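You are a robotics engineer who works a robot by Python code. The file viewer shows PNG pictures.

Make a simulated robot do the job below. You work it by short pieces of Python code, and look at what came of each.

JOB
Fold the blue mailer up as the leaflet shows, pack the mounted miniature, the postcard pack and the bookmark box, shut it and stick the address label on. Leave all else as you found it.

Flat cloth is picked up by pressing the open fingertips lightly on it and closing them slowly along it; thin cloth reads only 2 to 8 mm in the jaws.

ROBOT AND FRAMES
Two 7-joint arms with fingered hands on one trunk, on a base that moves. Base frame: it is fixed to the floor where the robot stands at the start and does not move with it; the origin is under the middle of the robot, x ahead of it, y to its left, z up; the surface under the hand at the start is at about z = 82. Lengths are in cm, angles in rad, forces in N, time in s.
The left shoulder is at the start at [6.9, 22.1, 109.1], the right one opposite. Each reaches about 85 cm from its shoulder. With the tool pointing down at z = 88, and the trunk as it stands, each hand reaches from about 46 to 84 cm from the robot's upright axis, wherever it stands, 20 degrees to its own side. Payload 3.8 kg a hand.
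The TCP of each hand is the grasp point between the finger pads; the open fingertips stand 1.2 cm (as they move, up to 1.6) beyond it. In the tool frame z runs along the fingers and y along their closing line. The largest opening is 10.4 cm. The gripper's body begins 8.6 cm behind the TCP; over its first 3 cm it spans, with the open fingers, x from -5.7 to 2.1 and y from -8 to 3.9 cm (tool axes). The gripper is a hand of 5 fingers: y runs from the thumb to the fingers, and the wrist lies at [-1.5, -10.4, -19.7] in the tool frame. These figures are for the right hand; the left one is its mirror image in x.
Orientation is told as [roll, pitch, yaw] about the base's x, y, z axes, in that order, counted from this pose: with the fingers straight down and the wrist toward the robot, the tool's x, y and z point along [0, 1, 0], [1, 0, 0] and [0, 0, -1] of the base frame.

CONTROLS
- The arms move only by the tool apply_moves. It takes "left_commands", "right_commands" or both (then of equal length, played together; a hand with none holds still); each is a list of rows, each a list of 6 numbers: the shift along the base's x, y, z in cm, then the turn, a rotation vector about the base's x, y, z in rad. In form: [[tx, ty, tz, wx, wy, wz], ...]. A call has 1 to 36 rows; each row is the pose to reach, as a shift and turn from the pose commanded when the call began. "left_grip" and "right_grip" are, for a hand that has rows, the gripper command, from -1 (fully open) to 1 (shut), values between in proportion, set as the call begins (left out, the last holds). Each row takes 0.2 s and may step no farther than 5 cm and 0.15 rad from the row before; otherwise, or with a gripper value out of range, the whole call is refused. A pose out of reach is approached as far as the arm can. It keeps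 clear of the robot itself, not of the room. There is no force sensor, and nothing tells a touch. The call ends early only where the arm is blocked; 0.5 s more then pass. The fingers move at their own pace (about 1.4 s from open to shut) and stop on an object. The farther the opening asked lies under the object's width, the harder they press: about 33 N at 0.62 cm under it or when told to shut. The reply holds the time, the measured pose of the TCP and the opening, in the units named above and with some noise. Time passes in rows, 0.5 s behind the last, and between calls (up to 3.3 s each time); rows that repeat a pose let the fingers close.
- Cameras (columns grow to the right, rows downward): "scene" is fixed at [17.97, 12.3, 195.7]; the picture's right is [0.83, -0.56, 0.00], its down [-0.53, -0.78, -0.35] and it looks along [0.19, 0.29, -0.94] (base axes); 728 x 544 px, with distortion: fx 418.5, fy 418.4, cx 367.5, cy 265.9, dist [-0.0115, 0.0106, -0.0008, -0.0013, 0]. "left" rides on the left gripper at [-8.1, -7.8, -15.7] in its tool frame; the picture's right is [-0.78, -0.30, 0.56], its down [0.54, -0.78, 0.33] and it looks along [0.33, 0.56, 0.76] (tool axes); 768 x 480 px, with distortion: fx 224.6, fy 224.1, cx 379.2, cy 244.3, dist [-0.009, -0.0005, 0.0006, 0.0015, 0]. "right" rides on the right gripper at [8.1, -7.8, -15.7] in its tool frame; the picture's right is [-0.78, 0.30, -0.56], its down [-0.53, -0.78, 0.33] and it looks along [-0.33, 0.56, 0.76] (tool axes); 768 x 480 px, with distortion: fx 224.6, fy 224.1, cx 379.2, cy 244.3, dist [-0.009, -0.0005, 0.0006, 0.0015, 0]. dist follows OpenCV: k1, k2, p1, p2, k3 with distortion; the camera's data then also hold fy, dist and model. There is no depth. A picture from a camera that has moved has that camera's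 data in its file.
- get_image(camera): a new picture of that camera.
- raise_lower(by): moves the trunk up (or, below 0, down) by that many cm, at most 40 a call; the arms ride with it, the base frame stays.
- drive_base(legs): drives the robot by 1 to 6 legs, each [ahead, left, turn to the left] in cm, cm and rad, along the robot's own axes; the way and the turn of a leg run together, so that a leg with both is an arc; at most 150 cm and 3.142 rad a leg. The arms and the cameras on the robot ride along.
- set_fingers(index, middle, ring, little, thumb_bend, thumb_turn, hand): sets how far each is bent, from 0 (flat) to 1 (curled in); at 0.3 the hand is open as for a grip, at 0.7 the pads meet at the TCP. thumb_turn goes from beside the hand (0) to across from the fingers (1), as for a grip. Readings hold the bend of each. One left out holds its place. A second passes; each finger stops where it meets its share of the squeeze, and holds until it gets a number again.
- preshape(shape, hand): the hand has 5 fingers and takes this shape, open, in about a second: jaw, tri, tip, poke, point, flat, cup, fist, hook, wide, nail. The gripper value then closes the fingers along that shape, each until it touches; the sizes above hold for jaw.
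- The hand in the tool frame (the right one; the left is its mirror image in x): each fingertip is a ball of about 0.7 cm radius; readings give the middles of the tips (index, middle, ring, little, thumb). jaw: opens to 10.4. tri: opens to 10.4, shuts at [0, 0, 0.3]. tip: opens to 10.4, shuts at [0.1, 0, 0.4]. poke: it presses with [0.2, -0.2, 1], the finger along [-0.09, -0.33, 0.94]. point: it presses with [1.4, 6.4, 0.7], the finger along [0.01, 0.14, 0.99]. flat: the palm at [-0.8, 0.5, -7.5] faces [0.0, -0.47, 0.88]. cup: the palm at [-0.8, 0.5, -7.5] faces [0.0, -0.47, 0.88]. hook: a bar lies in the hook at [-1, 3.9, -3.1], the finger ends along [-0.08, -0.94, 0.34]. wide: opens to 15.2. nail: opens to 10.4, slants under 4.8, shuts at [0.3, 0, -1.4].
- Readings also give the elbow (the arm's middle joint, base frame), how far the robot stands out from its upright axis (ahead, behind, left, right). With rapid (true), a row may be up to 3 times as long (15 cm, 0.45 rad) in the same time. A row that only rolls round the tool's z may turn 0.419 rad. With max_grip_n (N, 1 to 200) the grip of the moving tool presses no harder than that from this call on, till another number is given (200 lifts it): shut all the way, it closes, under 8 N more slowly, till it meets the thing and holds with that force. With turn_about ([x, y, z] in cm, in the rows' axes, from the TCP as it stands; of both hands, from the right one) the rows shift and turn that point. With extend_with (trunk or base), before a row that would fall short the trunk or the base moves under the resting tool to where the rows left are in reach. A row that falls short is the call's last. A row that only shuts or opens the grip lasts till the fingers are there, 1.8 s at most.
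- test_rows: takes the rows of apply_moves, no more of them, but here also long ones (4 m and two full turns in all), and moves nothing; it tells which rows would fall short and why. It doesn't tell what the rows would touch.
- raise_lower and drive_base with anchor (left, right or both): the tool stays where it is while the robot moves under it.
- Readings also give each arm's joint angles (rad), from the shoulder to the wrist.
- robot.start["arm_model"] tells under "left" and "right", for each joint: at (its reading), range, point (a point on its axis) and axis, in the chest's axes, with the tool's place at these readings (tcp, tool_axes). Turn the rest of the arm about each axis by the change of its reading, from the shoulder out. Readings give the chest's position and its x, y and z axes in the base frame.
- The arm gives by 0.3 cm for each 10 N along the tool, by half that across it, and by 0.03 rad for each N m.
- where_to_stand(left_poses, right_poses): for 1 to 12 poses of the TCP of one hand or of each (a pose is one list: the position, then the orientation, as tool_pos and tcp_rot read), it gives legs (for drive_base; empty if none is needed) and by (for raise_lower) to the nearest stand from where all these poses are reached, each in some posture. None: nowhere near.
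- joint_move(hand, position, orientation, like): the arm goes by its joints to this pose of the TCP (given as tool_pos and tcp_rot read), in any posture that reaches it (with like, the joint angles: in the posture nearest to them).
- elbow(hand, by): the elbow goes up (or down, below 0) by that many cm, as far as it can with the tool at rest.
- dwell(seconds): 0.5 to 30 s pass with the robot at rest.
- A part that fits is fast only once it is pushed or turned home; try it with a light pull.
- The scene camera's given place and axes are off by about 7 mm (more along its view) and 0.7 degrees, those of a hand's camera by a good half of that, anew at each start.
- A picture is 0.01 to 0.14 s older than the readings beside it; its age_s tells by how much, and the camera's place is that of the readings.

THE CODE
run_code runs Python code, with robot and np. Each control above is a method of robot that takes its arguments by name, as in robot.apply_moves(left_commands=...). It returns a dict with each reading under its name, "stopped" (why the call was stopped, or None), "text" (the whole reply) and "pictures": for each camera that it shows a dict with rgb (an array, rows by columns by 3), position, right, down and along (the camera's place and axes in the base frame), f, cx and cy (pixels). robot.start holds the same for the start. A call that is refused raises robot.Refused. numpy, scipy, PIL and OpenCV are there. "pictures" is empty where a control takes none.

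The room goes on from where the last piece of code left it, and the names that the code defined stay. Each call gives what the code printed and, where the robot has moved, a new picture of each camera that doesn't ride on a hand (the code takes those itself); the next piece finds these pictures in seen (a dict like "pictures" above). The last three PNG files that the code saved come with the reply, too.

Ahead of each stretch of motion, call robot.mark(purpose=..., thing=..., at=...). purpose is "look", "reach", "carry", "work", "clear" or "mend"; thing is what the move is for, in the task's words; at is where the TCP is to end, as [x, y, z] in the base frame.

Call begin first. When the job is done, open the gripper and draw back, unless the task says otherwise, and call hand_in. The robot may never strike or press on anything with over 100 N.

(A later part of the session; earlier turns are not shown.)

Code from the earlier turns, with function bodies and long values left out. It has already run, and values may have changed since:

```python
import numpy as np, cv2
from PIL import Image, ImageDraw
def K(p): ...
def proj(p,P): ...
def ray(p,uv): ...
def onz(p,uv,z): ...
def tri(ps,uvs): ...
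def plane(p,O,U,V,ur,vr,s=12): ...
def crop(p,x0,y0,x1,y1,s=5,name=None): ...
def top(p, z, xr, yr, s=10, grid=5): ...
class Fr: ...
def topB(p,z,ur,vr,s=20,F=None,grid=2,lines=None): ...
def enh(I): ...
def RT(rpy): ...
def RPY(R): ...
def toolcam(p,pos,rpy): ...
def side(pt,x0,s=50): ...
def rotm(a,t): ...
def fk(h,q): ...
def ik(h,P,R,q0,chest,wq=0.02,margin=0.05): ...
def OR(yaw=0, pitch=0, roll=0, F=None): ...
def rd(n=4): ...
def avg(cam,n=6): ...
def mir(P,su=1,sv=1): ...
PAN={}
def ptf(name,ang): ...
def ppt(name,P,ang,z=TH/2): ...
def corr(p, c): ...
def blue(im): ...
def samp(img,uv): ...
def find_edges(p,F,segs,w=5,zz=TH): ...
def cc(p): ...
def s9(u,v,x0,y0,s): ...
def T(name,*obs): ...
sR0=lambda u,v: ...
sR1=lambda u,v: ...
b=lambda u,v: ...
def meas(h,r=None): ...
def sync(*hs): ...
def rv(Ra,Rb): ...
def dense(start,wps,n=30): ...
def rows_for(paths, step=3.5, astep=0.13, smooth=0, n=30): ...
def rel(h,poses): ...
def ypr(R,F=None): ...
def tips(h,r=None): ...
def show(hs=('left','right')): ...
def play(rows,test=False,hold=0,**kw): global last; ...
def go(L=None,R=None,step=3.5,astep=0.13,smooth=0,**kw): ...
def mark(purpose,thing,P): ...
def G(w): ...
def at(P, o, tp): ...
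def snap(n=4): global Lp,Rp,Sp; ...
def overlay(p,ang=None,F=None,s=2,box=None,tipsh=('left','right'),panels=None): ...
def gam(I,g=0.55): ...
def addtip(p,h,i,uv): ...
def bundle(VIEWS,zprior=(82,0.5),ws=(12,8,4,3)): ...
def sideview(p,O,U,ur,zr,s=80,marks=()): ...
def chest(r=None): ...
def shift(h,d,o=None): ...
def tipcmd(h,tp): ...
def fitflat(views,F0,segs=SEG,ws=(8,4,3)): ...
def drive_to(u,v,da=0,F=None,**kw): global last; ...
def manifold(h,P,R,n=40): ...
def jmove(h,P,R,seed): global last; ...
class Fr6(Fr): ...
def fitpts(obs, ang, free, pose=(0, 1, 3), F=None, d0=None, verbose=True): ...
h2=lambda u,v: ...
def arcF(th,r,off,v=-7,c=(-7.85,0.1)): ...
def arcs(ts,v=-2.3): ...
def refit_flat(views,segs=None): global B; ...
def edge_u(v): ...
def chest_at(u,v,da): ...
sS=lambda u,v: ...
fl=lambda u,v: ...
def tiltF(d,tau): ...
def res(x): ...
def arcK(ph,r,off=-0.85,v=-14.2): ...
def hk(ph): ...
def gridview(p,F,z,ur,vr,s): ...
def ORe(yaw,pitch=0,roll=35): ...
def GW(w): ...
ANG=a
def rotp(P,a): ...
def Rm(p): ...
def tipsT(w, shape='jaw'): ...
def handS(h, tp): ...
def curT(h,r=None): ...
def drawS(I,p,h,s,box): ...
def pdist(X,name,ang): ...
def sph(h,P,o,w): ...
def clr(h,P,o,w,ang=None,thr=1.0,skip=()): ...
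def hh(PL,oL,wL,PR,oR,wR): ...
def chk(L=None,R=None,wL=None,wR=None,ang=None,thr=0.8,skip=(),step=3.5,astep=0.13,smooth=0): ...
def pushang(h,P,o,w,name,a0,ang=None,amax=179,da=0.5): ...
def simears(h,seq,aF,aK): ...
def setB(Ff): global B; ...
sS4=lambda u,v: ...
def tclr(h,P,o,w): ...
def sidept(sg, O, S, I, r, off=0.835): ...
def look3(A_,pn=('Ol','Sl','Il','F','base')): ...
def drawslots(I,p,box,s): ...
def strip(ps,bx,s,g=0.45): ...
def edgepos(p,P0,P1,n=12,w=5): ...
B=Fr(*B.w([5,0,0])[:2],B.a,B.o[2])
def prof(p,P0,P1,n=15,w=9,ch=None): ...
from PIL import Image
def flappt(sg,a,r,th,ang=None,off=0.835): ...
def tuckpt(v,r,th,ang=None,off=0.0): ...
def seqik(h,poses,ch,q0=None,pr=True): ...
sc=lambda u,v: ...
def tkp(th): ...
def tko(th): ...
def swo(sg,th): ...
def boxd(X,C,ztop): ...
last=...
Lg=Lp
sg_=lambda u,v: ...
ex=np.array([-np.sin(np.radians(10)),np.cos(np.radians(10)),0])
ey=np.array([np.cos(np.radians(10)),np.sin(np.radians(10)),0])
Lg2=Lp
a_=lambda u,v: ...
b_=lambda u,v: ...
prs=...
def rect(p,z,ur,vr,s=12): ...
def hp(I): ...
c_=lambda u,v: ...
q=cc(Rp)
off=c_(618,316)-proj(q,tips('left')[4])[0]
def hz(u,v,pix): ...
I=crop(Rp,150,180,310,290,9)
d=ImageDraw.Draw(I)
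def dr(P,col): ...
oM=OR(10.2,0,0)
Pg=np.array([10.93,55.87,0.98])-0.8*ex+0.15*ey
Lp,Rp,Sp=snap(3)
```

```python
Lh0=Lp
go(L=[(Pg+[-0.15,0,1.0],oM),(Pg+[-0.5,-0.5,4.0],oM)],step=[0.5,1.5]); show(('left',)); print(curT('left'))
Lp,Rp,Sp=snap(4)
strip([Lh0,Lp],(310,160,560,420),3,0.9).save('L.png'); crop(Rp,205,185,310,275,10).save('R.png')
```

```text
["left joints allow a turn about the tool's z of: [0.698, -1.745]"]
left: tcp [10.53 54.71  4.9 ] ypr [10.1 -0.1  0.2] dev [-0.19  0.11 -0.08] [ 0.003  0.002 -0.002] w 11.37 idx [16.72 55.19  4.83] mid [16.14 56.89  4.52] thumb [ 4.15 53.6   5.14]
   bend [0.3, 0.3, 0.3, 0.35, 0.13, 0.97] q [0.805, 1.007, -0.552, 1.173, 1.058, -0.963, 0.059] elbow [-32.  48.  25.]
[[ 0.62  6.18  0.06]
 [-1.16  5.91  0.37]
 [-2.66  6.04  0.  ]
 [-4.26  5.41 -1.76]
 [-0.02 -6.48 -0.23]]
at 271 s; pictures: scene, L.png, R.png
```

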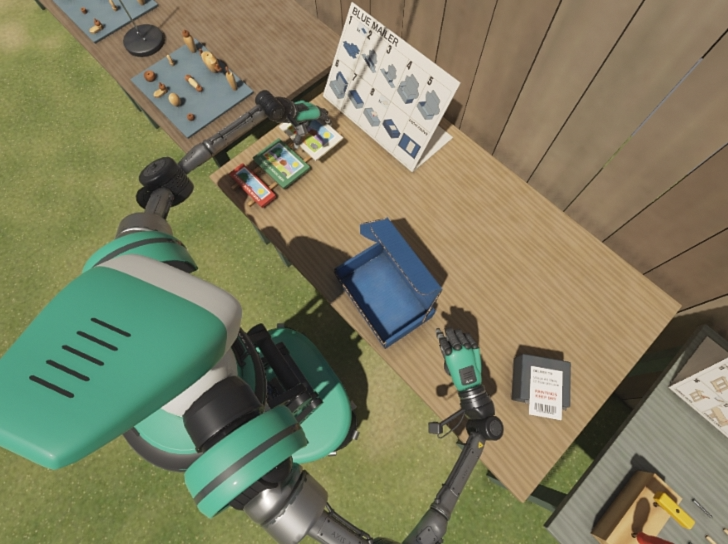

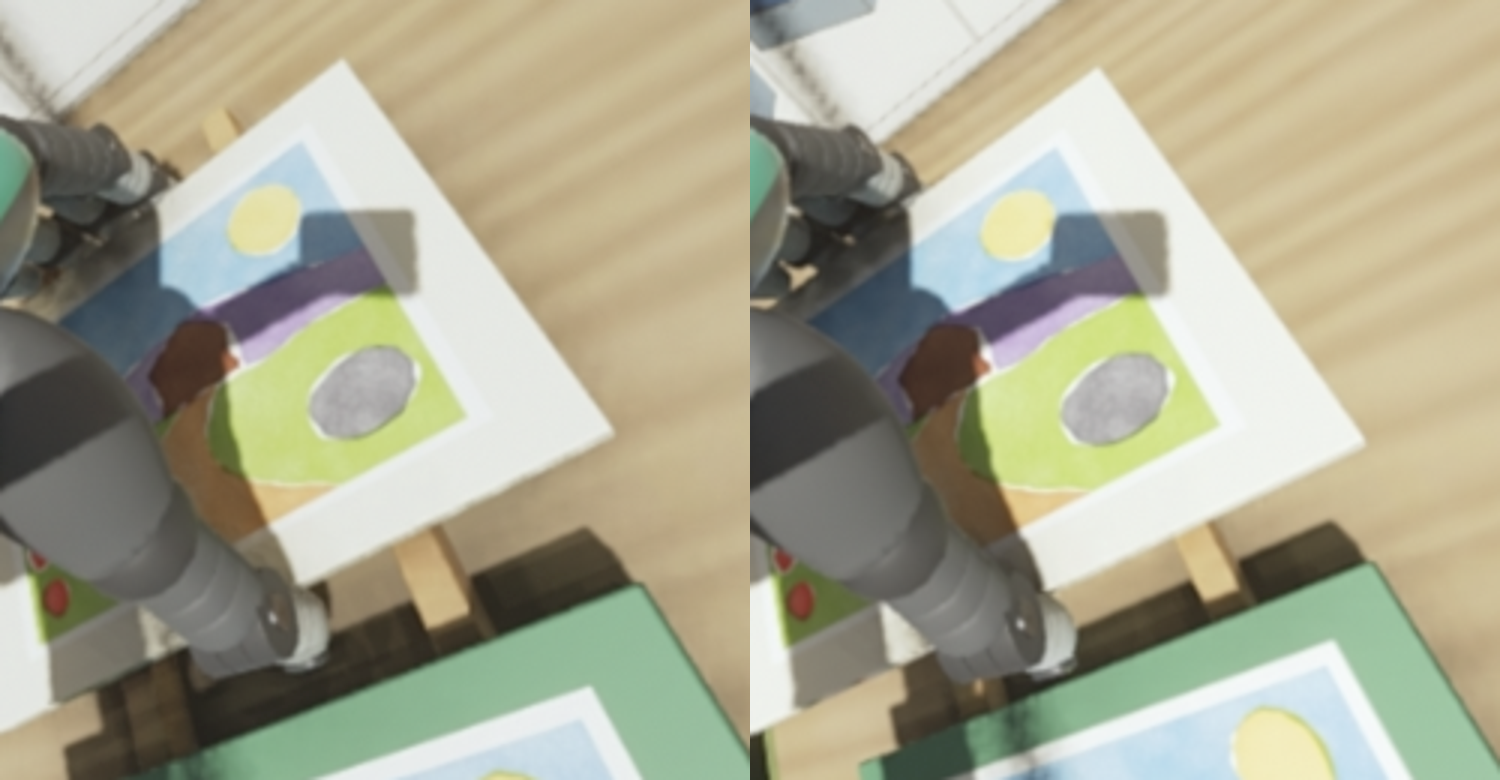

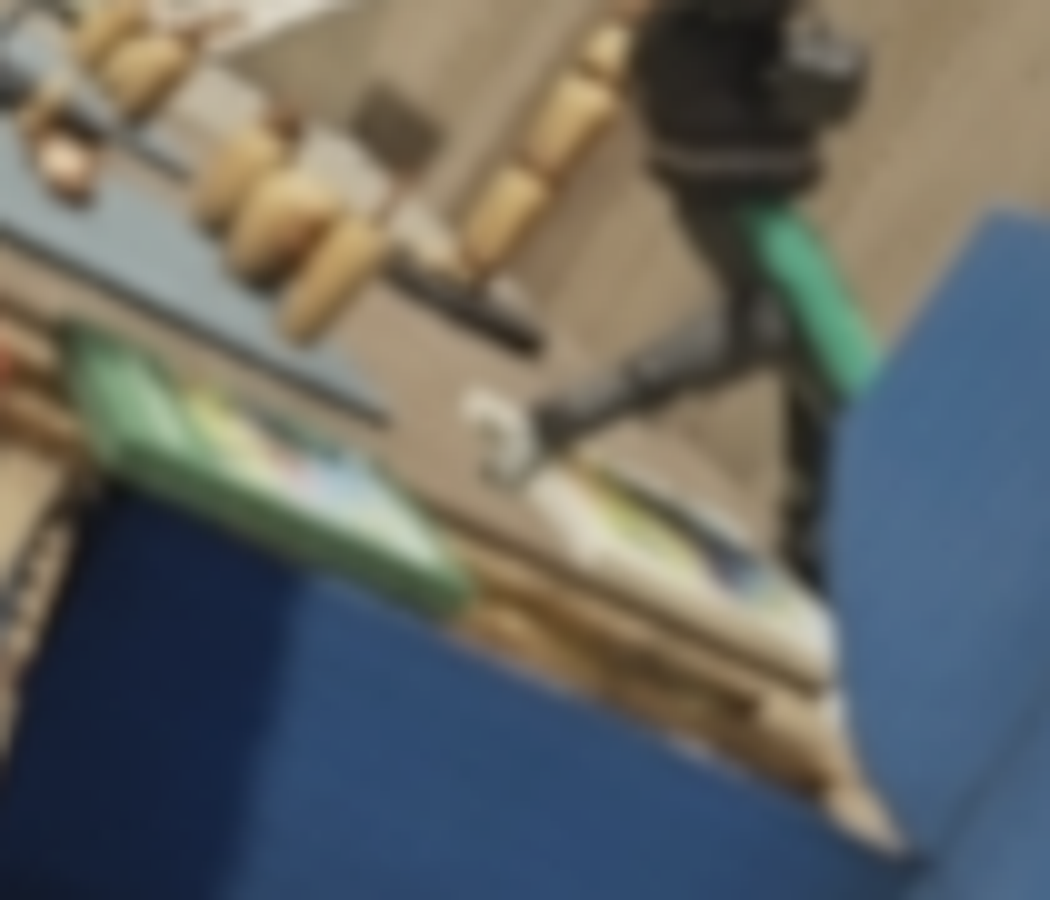

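```python
def intool(p,pix,zt,h='left'):
    P,R=meas(h,p['rd']); q=cc(p); d=ray(q,pix); o=(q['position']-P)@R; dd=d@R; t=(zt-o[2])/dd[:,2]; return o+dd*t[:,None]
pix=[s9(350,67,310,160,3),s9(616,442,310,160,3),s9(0,730,310,160,3)]
for zt in (0,-0.4,-0.8):
    X=intool(Lp,pix,zt); print(zt,np.round(X,2).tolist(),np.linalg.norm(X[0]-X[1]),np.degrees(np.arctan2(*(X[2]-X[1])[1::-1])))
def itemclr(P,o,half,c,th=0.7,ang=None):
    g=np.array([(x,y,z) for x in np.linspace(-half[0],half[0],15) for y in np.linspace(-half[1],half[1],11) for z in (0,th)])+c
    X=np.array(P)+g@(B.R.T@o).T
    return {k:round(float(pdist(X,k,ang or ANG).min()),2) for k in PAN if pdist(X,k,ang or ANG).min()<1.5}
Ls=[([6,47,9],OR(8,0,0)),([-4,33,10.5],OR(4,0,0)),([-7.8,22,10.5],OR(2,0,0)),([-7.8,4,10.5],OR(1,0,0)),([-5.5,-0.5,10.5],OR(1,0,0)),([-0.5,-0.9,10.0],OR(1,0,0))]
rows=rows_for({'left':[(B.w(p),o) for p,o in Ls]},3.2,0.13,8)['left']
for P,o in rows: print(np.round(B.l(P),1),itemclr(B.l(P),o,(8.7,5.85),np.array([0.8,-0.1,-0.5])),clr('left',B.l(P),o,curT('left'),thr=1.2))
go(L=Ls,test=True,step=3.2,smooth=8);
```

```text
0 [[-7.77, 6.35, 0.0], [-8.01, -5.72, 0.0], [9.75, -6.0, -0.0]] 12.066116005160858 -0.8990853215873988
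-0.4 [[-7.78, 5.98, -0.4], [-8.01, -5.77, -0.4], [9.3, -6.04, -0.4]] 11.757750685238129 -0.8990853215873998
-0.8 [[-7.78, 5.62, -0.8], [-8.01, -5.82, -0.8], [8.84, -6.09, -0.8]] 11.4493853653154 -0.8990853215874008
[ 9.2 52.2  6.3] {} []
[ 7.7 49.7  7.6] {} []
[ 6.1 47.2  8.6] {} []
[ 4.3 44.7  9.2] {} []
[ 2.5 42.1  9.5] {} []
[ 0.7 39.5  9.8] {} []
[-1.2 37.  10.1] {} []
[-2.9 34.4 10.3] {} []
[-4.4 31.6 10.5] {} []
[-5.5 28.6 10.5] {} []
[-6.5 25.7 10.5] {} []
[-7.4 22.6 10.5] {} []
[-7.7 19.5 10.5] {} []
[-7.8 16.3 10.5] {} []
[-7.8 13.2 10.5] {} []
[-7.8 10.  10.5] {} []
[-7.8  6.9 10.5] {} []
[-7.5  3.7 10.5] {} []
[-6.2  0.8 10.5] {} []
[-3.6 -0.6 10.3] {} []
[-0.5 -0.9 10. ] {} ['L:idx 0.90']
21 rows: every row is in reach
left fingertips at the last pose, as now bent (base frame): [[44.5, 36.5, 92.1], [44.2, 38.2, 91.7], [44.3, 39.8, 92.1], [43.6, 41.4, 93.9], [31.8, 37.0, 92.3]]
at 271 s; pictures: scene
```

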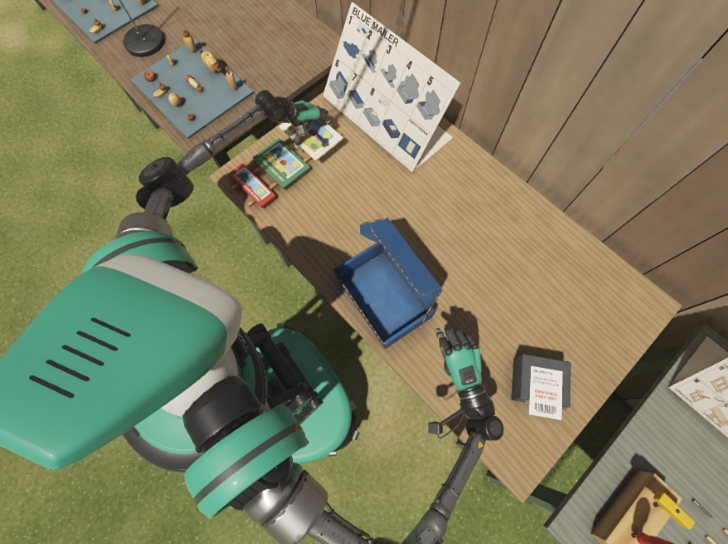

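```python
oB=OR(-0.6,0,0)
Ls=[([6,47,9],OR(8,0,0)),([-4,33,10.5],OR(4,0,0)),([-7.5,22,10.5],OR(2,0,0)),([-7.5,4,10.5],OR(0,0,0)),([-5.3,-0.5,10.5],oB),([-0.6,-0.8,9.3],oB)]
go(L=Ls,step=[3,3.5,3.5,3.5,2.5,1.8],smooth=8); show(('left',))
Lp,Rp,Sp=snap(5)
gam(crop(Rp,160,120,400,360,5),0.6).save('R.png'); gam(overlay(Lp,ANG,B,2,panels=['L','Dl','T','Dr','Ol','K','Or','F']),0.7).save('L.png');gam(overlay(Sp,ANG,B,5,(310,180,490,380),panels=['L','Dl','T','Dr','Ol','Or','F']),0.7).save('S.png')
```

```text
["left joints allow a turn about the tool's z of: [4.014, -1.745]"]
left: tcp [-0.72 -0.82  9.33] ypr [-0.5  0.1 -0.4] dev [-0.12 -0.02  0.03] [-0.007 -0.001  0.001] w 11.35 idx [ 5.34 -1.49  9.36] mid [5.13 0.1  8.89] thumb [-7.33 -0.72  9.47]
   bend [0.3, 0.31, 0.3, 0.35, 0.12, 0.96] q [0.92, 0.276, -1.082, 1.948, 0.304, -1.737, 1.094] elbow [-22.  30.  17.]
at 276 s; pictures: scene, R.png, L.png, S.png
```

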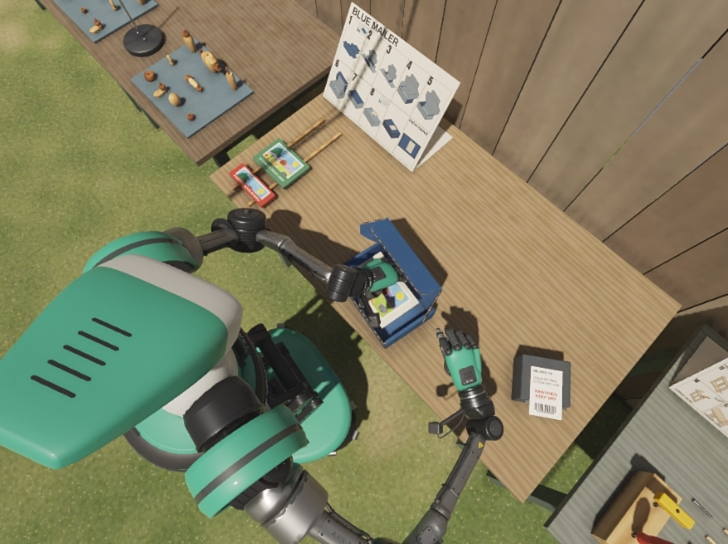

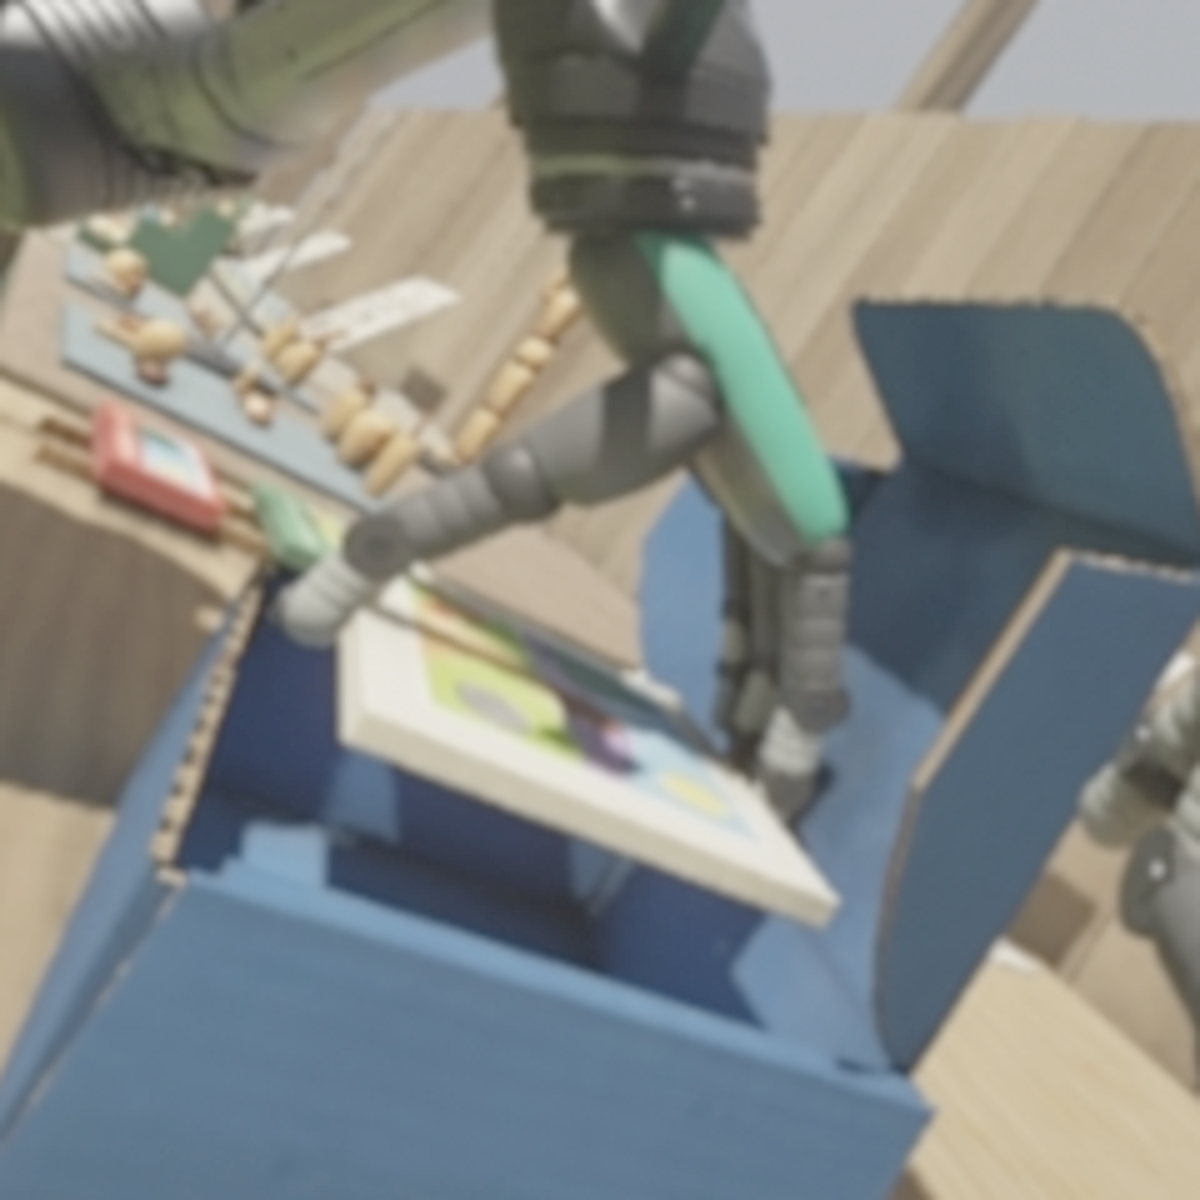

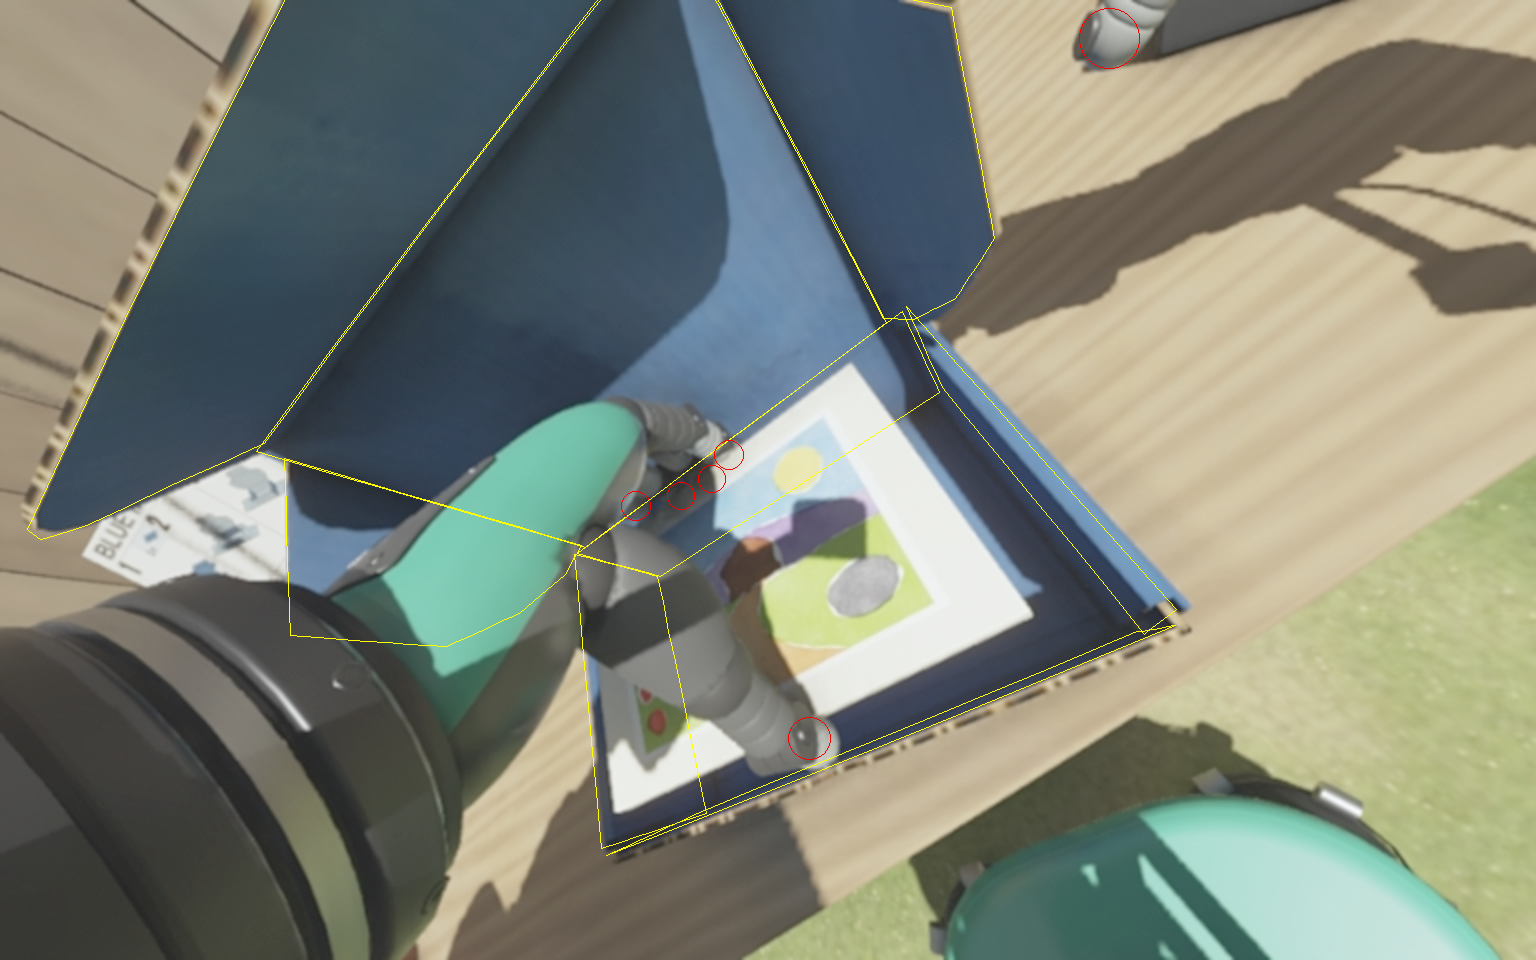

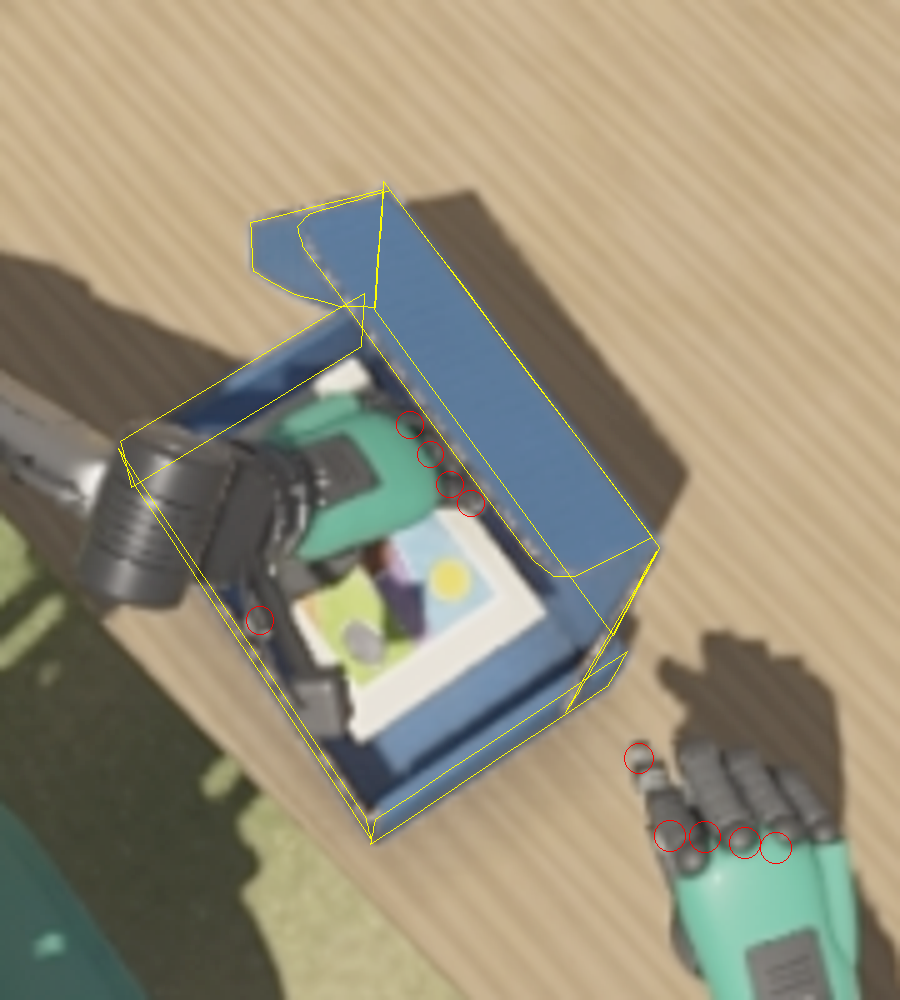

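```python
def sideB(p,v,ur,zr,s=40,grid=1):
    im=plane(cc(p),B.w([ur[0],v,zr[1]]),B.R[:,0],-B.R[:,2],(0,ur[1]-ur[0]),(0,zr[1]-zr[0]),s); I=gam(Image.fromarray(im),0.6); d=ImageDraw.Draw(I)
    for x in range(int(np.ceil(ur[0])),int(ur[1])+1,grid):
        d.text(((x-ur[0])*s-4,0),str(x),fill=(255,255,0))
        for z in range(int(np.ceil(zr[0])),int(zr[1])+1,grid):
            a,b2=(x-ur[0])*s,(zr[1]-z)*s; d.ellipse([a-1,b2-1,a+1,b2+1],fill=(255,0,0))
    for z in range(int(np.ceil(zr[0])),int(zr[1])+1,grid): d.text((0,(zr[1]-z)*s-5),str(z),fill=(255,255,0))
    return I
I=sideB(Rp,-1.2,(-12,12),(4,24),50); d=ImageDraw.Draw(I)
for X in B.l(tips('left'))[[0,4]]:
    a,b2=(X[0]+12)*50,(24-X[2])*50; d.ellipse([a-35,b2-35,a+35,b2+35],outline=(255,0,0))
I.save('R.png')
obs=[(Rp,'Or',(-7.85,-12.25),h2(283,764)),(Rp,'Or',(7.85,-12.25),h2(625,797)),(Rp,'Or',(7.85,-19.78),h2(692,686)),(Lp,'Or',(7.85,-19.78),h2(925,315)),(Lp,'F',(-15.35,-11.88),h2(1190,630)),(Lp,'F',(-15.35,11.88),h2(612,862)),(Rp,'F',(-15.35,-11.88),s9(165,870,160,120,5)),(Rp,'F',(-15.35,11.88),s9(262,570,160,120,5)),(Sp,'F',(-15.35,11.88),s9(122,443,310,180,5)),(Sp,'F',(-15.35,-11.88),s9(373,838,310,180,5))]
F1,a1=fitpts(obs,ANG,['F'])
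```

```text
pose [ 0.31 -0.18  0.    0.21  0.    0.  ] {'F': 82.4} res [-2.1  0.7 -0.8  2.3  1.2  0.3 -9.6 -7.1 -1.6 -2.  -0.4 -1.  -6.5 -2.  -1.9 -2.4 -1.   2.3 -1.3 -2.8]
at 276 s; pictures: R.png
```

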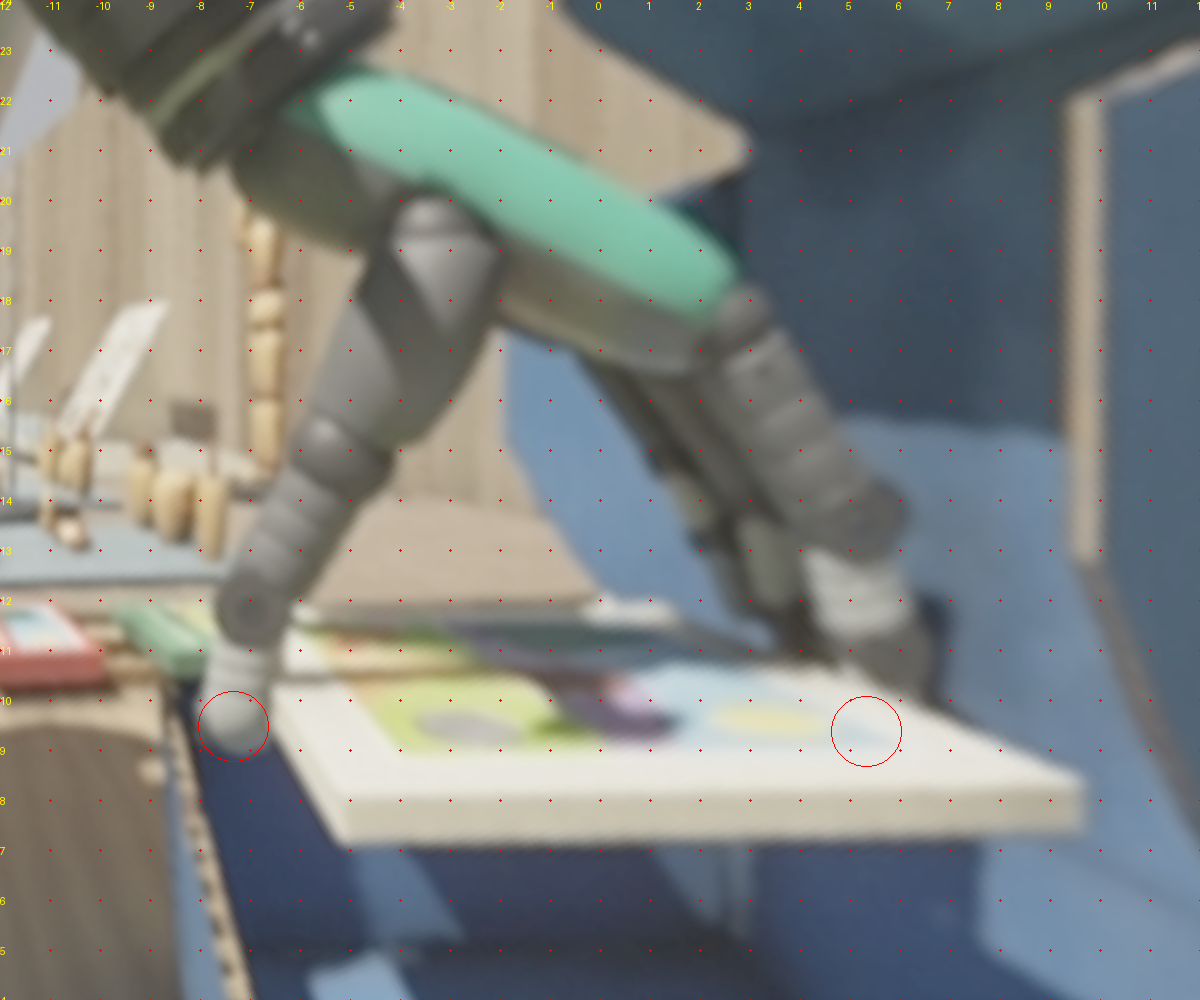

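```python
sideB(Rp,-12.4,(-11,11),(-2,10),60).save('R.png')
I=topB(cc(Lp),7.7,(-11,10),(-14,14),s=40,grid=1); gam(I,0.6).save('T.png')
```

```text
at 276 s; pictures: R.png, T.png
```

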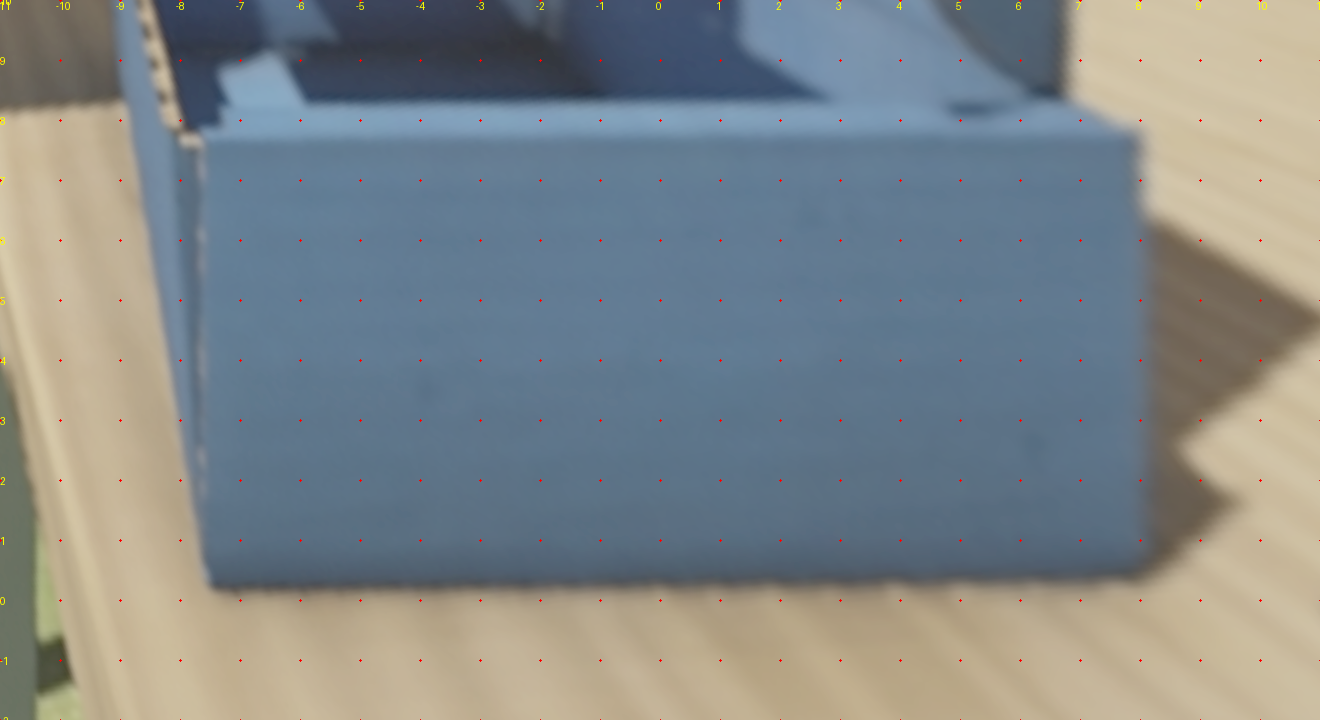

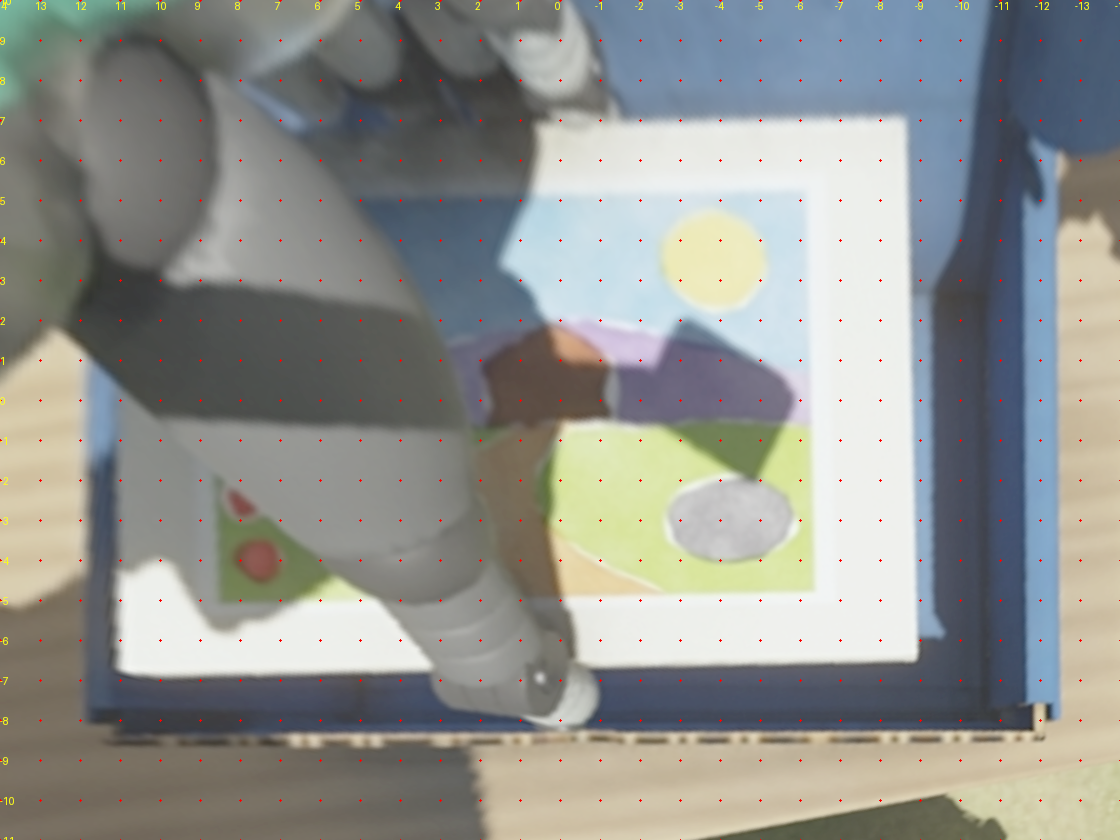

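```python
oB=OR(-1.0,0,0)
go(L=[([-0.05,-0.8,7.0],oB),([0.05,-0.8,3.0],oB),([0.05,-0.8,1.4],oB)],step=[1.5,1.5,0.8]); show(('left',))
Lq0=avg('left',3); Lq0['rd']=last
gam(overlay(Lq0,ANG,B,2,panels=['L','Dl','T','Dr','Ol','K','Or','F']),0.7).save('L.png')
```

```text
["left joints allow a turn about the tool's z of: [3.665, -0.873]"]
left: tcp [-0.02 -0.94  1.42] ypr [-1.   0.  -0.1] dev [-0.07 -0.14  0.02] [-0.002  0.    -0.   ] w 11.35 idx [ 6.02 -1.66  1.44] mid [ 5.83 -0.07  0.98] thumb [-6.63 -0.79  1.57]
   bend [0.3, 0.31, 0.3, 0.35, 0.12, 0.96] q [0.815, 0.302, -1.155, 1.836, 0.199, -1.541, 1.114] elbow [-24.  30.  16.]
at 278 s; pictures: scene, L.png
```

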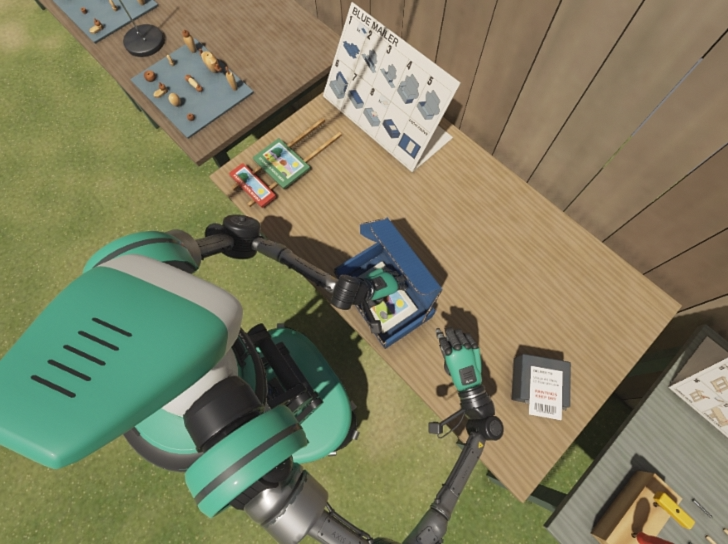

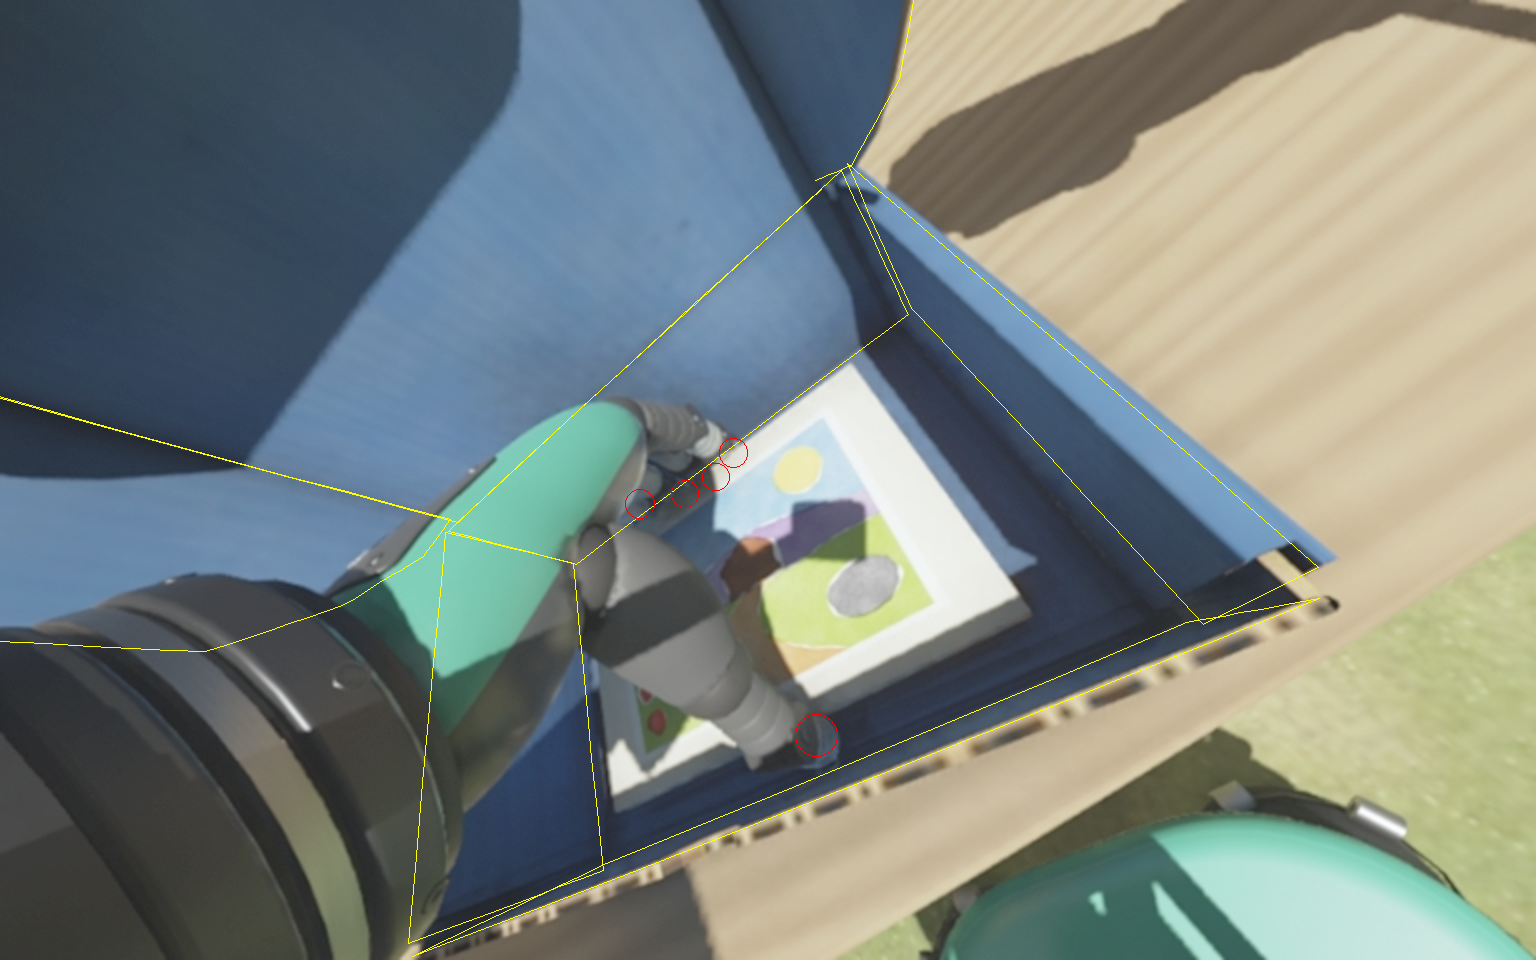

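```python
mark('clear','mounted miniature',[0,-0.8,10])
go(L=[([-0.05,-0.8,1.3],oB)],left_grip=GW(12.05),hold=2); show(('left',))
Lq1=avg('left',3); Lq1['rd']=last
go(L=[([-0.05,-0.8,2.9],oB)],step=0.8); show(('left',))
Lp,Rp,Sp=snap(3)
strip([Lq1,Lp],(280,140,620,440),2,0.6).save('L.png')
```

```text
["left joints allow a turn about the tool's z of: [3.84, -0.873]"]
left: tcp [-0.   -0.96  1.41] ypr [-1.  -0.  -0.2] dev [ 0.05 -0.16  0.11] [-0.004  0.    -0.   ] w 11.92 idx [ 6.4  -1.71  1.5 ] mid [6.14 0.04 1.1 ] thumb [-6.9  -0.81  1.74]
   bend [0.28, 0.29, 0.28, 0.3, 0.0, 1.0] q [0.815, 0.302, -1.155, 1.836, 0.199, -1.539, 1.114] elbow [-24.  30.  15.]
["left joints allow a turn about the tool's z of: [3.84, -0.698]"]
left: tcp [-0.15 -0.85  2.88] ypr [-1.  -0.  -0.2] dev [-0.1  -0.05 -0.02] [-0.004  0.    -0.   ] w 11.86 idx [ 6.28 -1.54  2.98] mid [6.36 0.13 2.71] thumb [-6.83 -0.88  3.16]
   bend [0.28, 0.27, 0.25, 0.25, 0.04, 0.98] q [0.845, 0.304, -1.15, 1.862, 0.229, -1.576, 1.117] elbow [-24.  30.  16.]
at 280 s; pictures: scene, L.png
```

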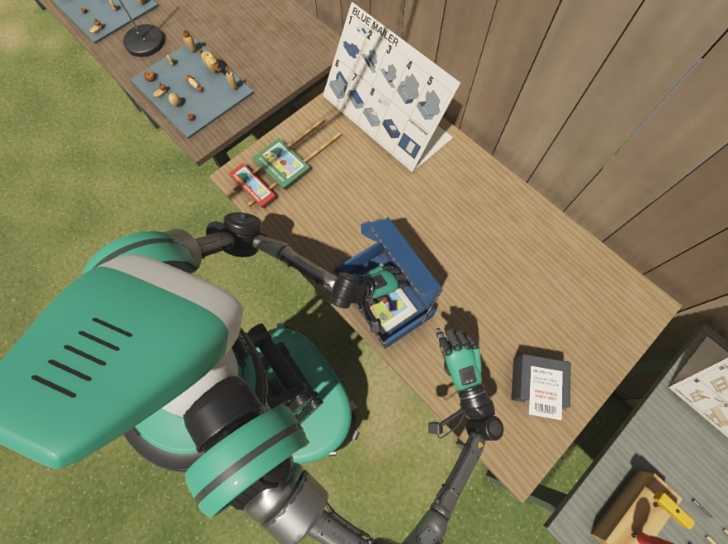

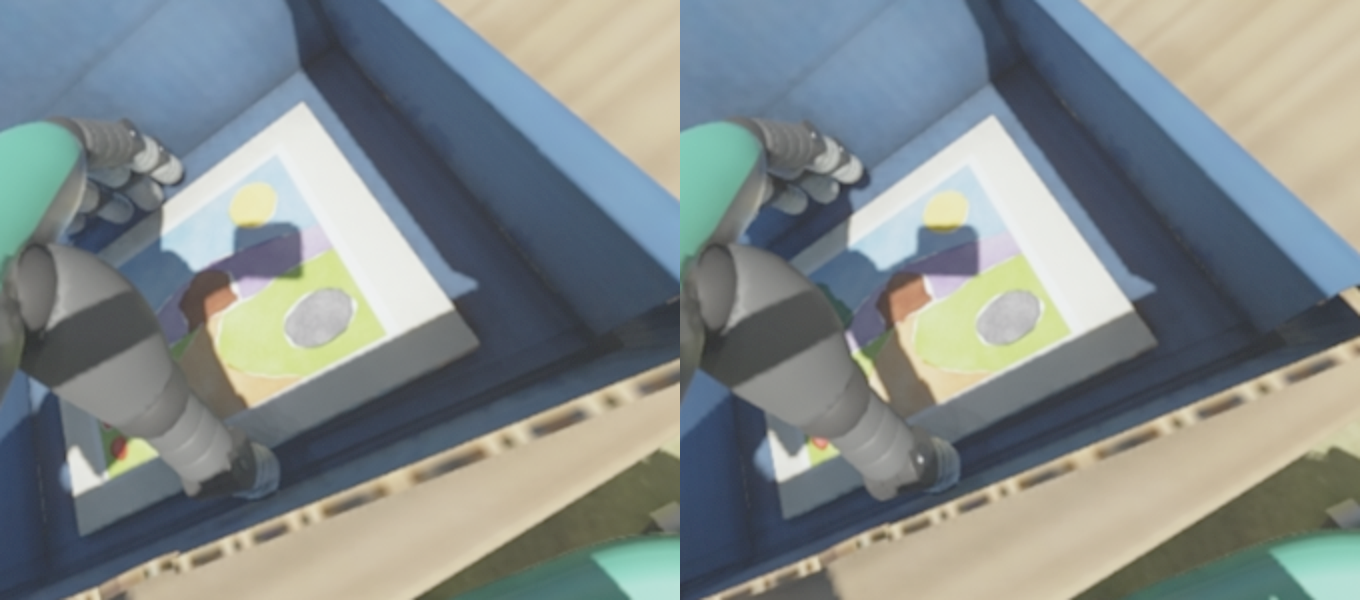

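```python
Sp=avg('scene',8); Sp['rd']=last
topB(cc(Sp),2.6,(-21,7),(40,65),s=40,grid=1).save('T.png')
print(np.round(B.l(onz(cc(Lg2),[b_(998,921)],B.o[2]+2.6)),2), np.round(B.l(onz(cc(Lh0),[s9(970,922,330,170,5)],B.o[2]+2.6)),2))
oM=OR(10.2,0,0)
Ls=[([-0.3,-0.8,9.8],oB),([-5.3,0.5,10.8],oB),([-7.5,6,10.8],OR(0,0,0)),([-7.5,22,10.5],OR(3,0,0)),([-4,44,8.5],OR(9,0,0)),([-2.3,52.3,6.0],oM)]
chk(L=Ls,thr=0.6,step=4.5,smooth=8)
r=go(L=Ls,test=True,step=4.5,smooth=8)
```

```text
[[ 4.24 46.73  2.6 ]] [[ 4.17 46.73  2.6 ]]
 0 L[-0.2 -0.8  7.2]  ['F:THUMBtip 0.54', 'K:RINGtip 0.47', 'L:ring 0.20']   
 1 L[-2.4 -0.3 10.2]  []   
 2 L[-5.8  1.8 10.8]  []   
 3 L[-7.2  5.9 10.8]  []   
 4 L[-7.5 10.2 10.7]  []   
 5 L[-7.5 14.5 10.6]  []   
 6 L[-7.5 18.8 10.6]  []   
 7 L[-7.2 23.  10.3]  []   
 8 L[-6.7 27.3 10. ]  []   
 9 L[-6.  31.5  9.6]  []   
10 L[-5.3 35.8  9.2]  []   
11 L[-4.6 40.   8.8]  []   
12 L[-3.9 44.2  8.3]  []   
13 L[-3.1 48.3  7.2]  []   
14 L[-2.3 52.3  6. ]  []   
left [ 0.93  1.64 -1.16  1.79  1.25 -0.63  0.47]
15 rows: every row is in reach
left fingertips at the last pose, as now bent (base frame): [[43.8, 90.7, 88.2], [43.5, 92.4, 88.1], [43.4, 94.1, 88.5], [42.9, 95.6, 90.5], [30.7, 89.2, 88.4]]
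at 280 s; pictures: scene, T.png
```

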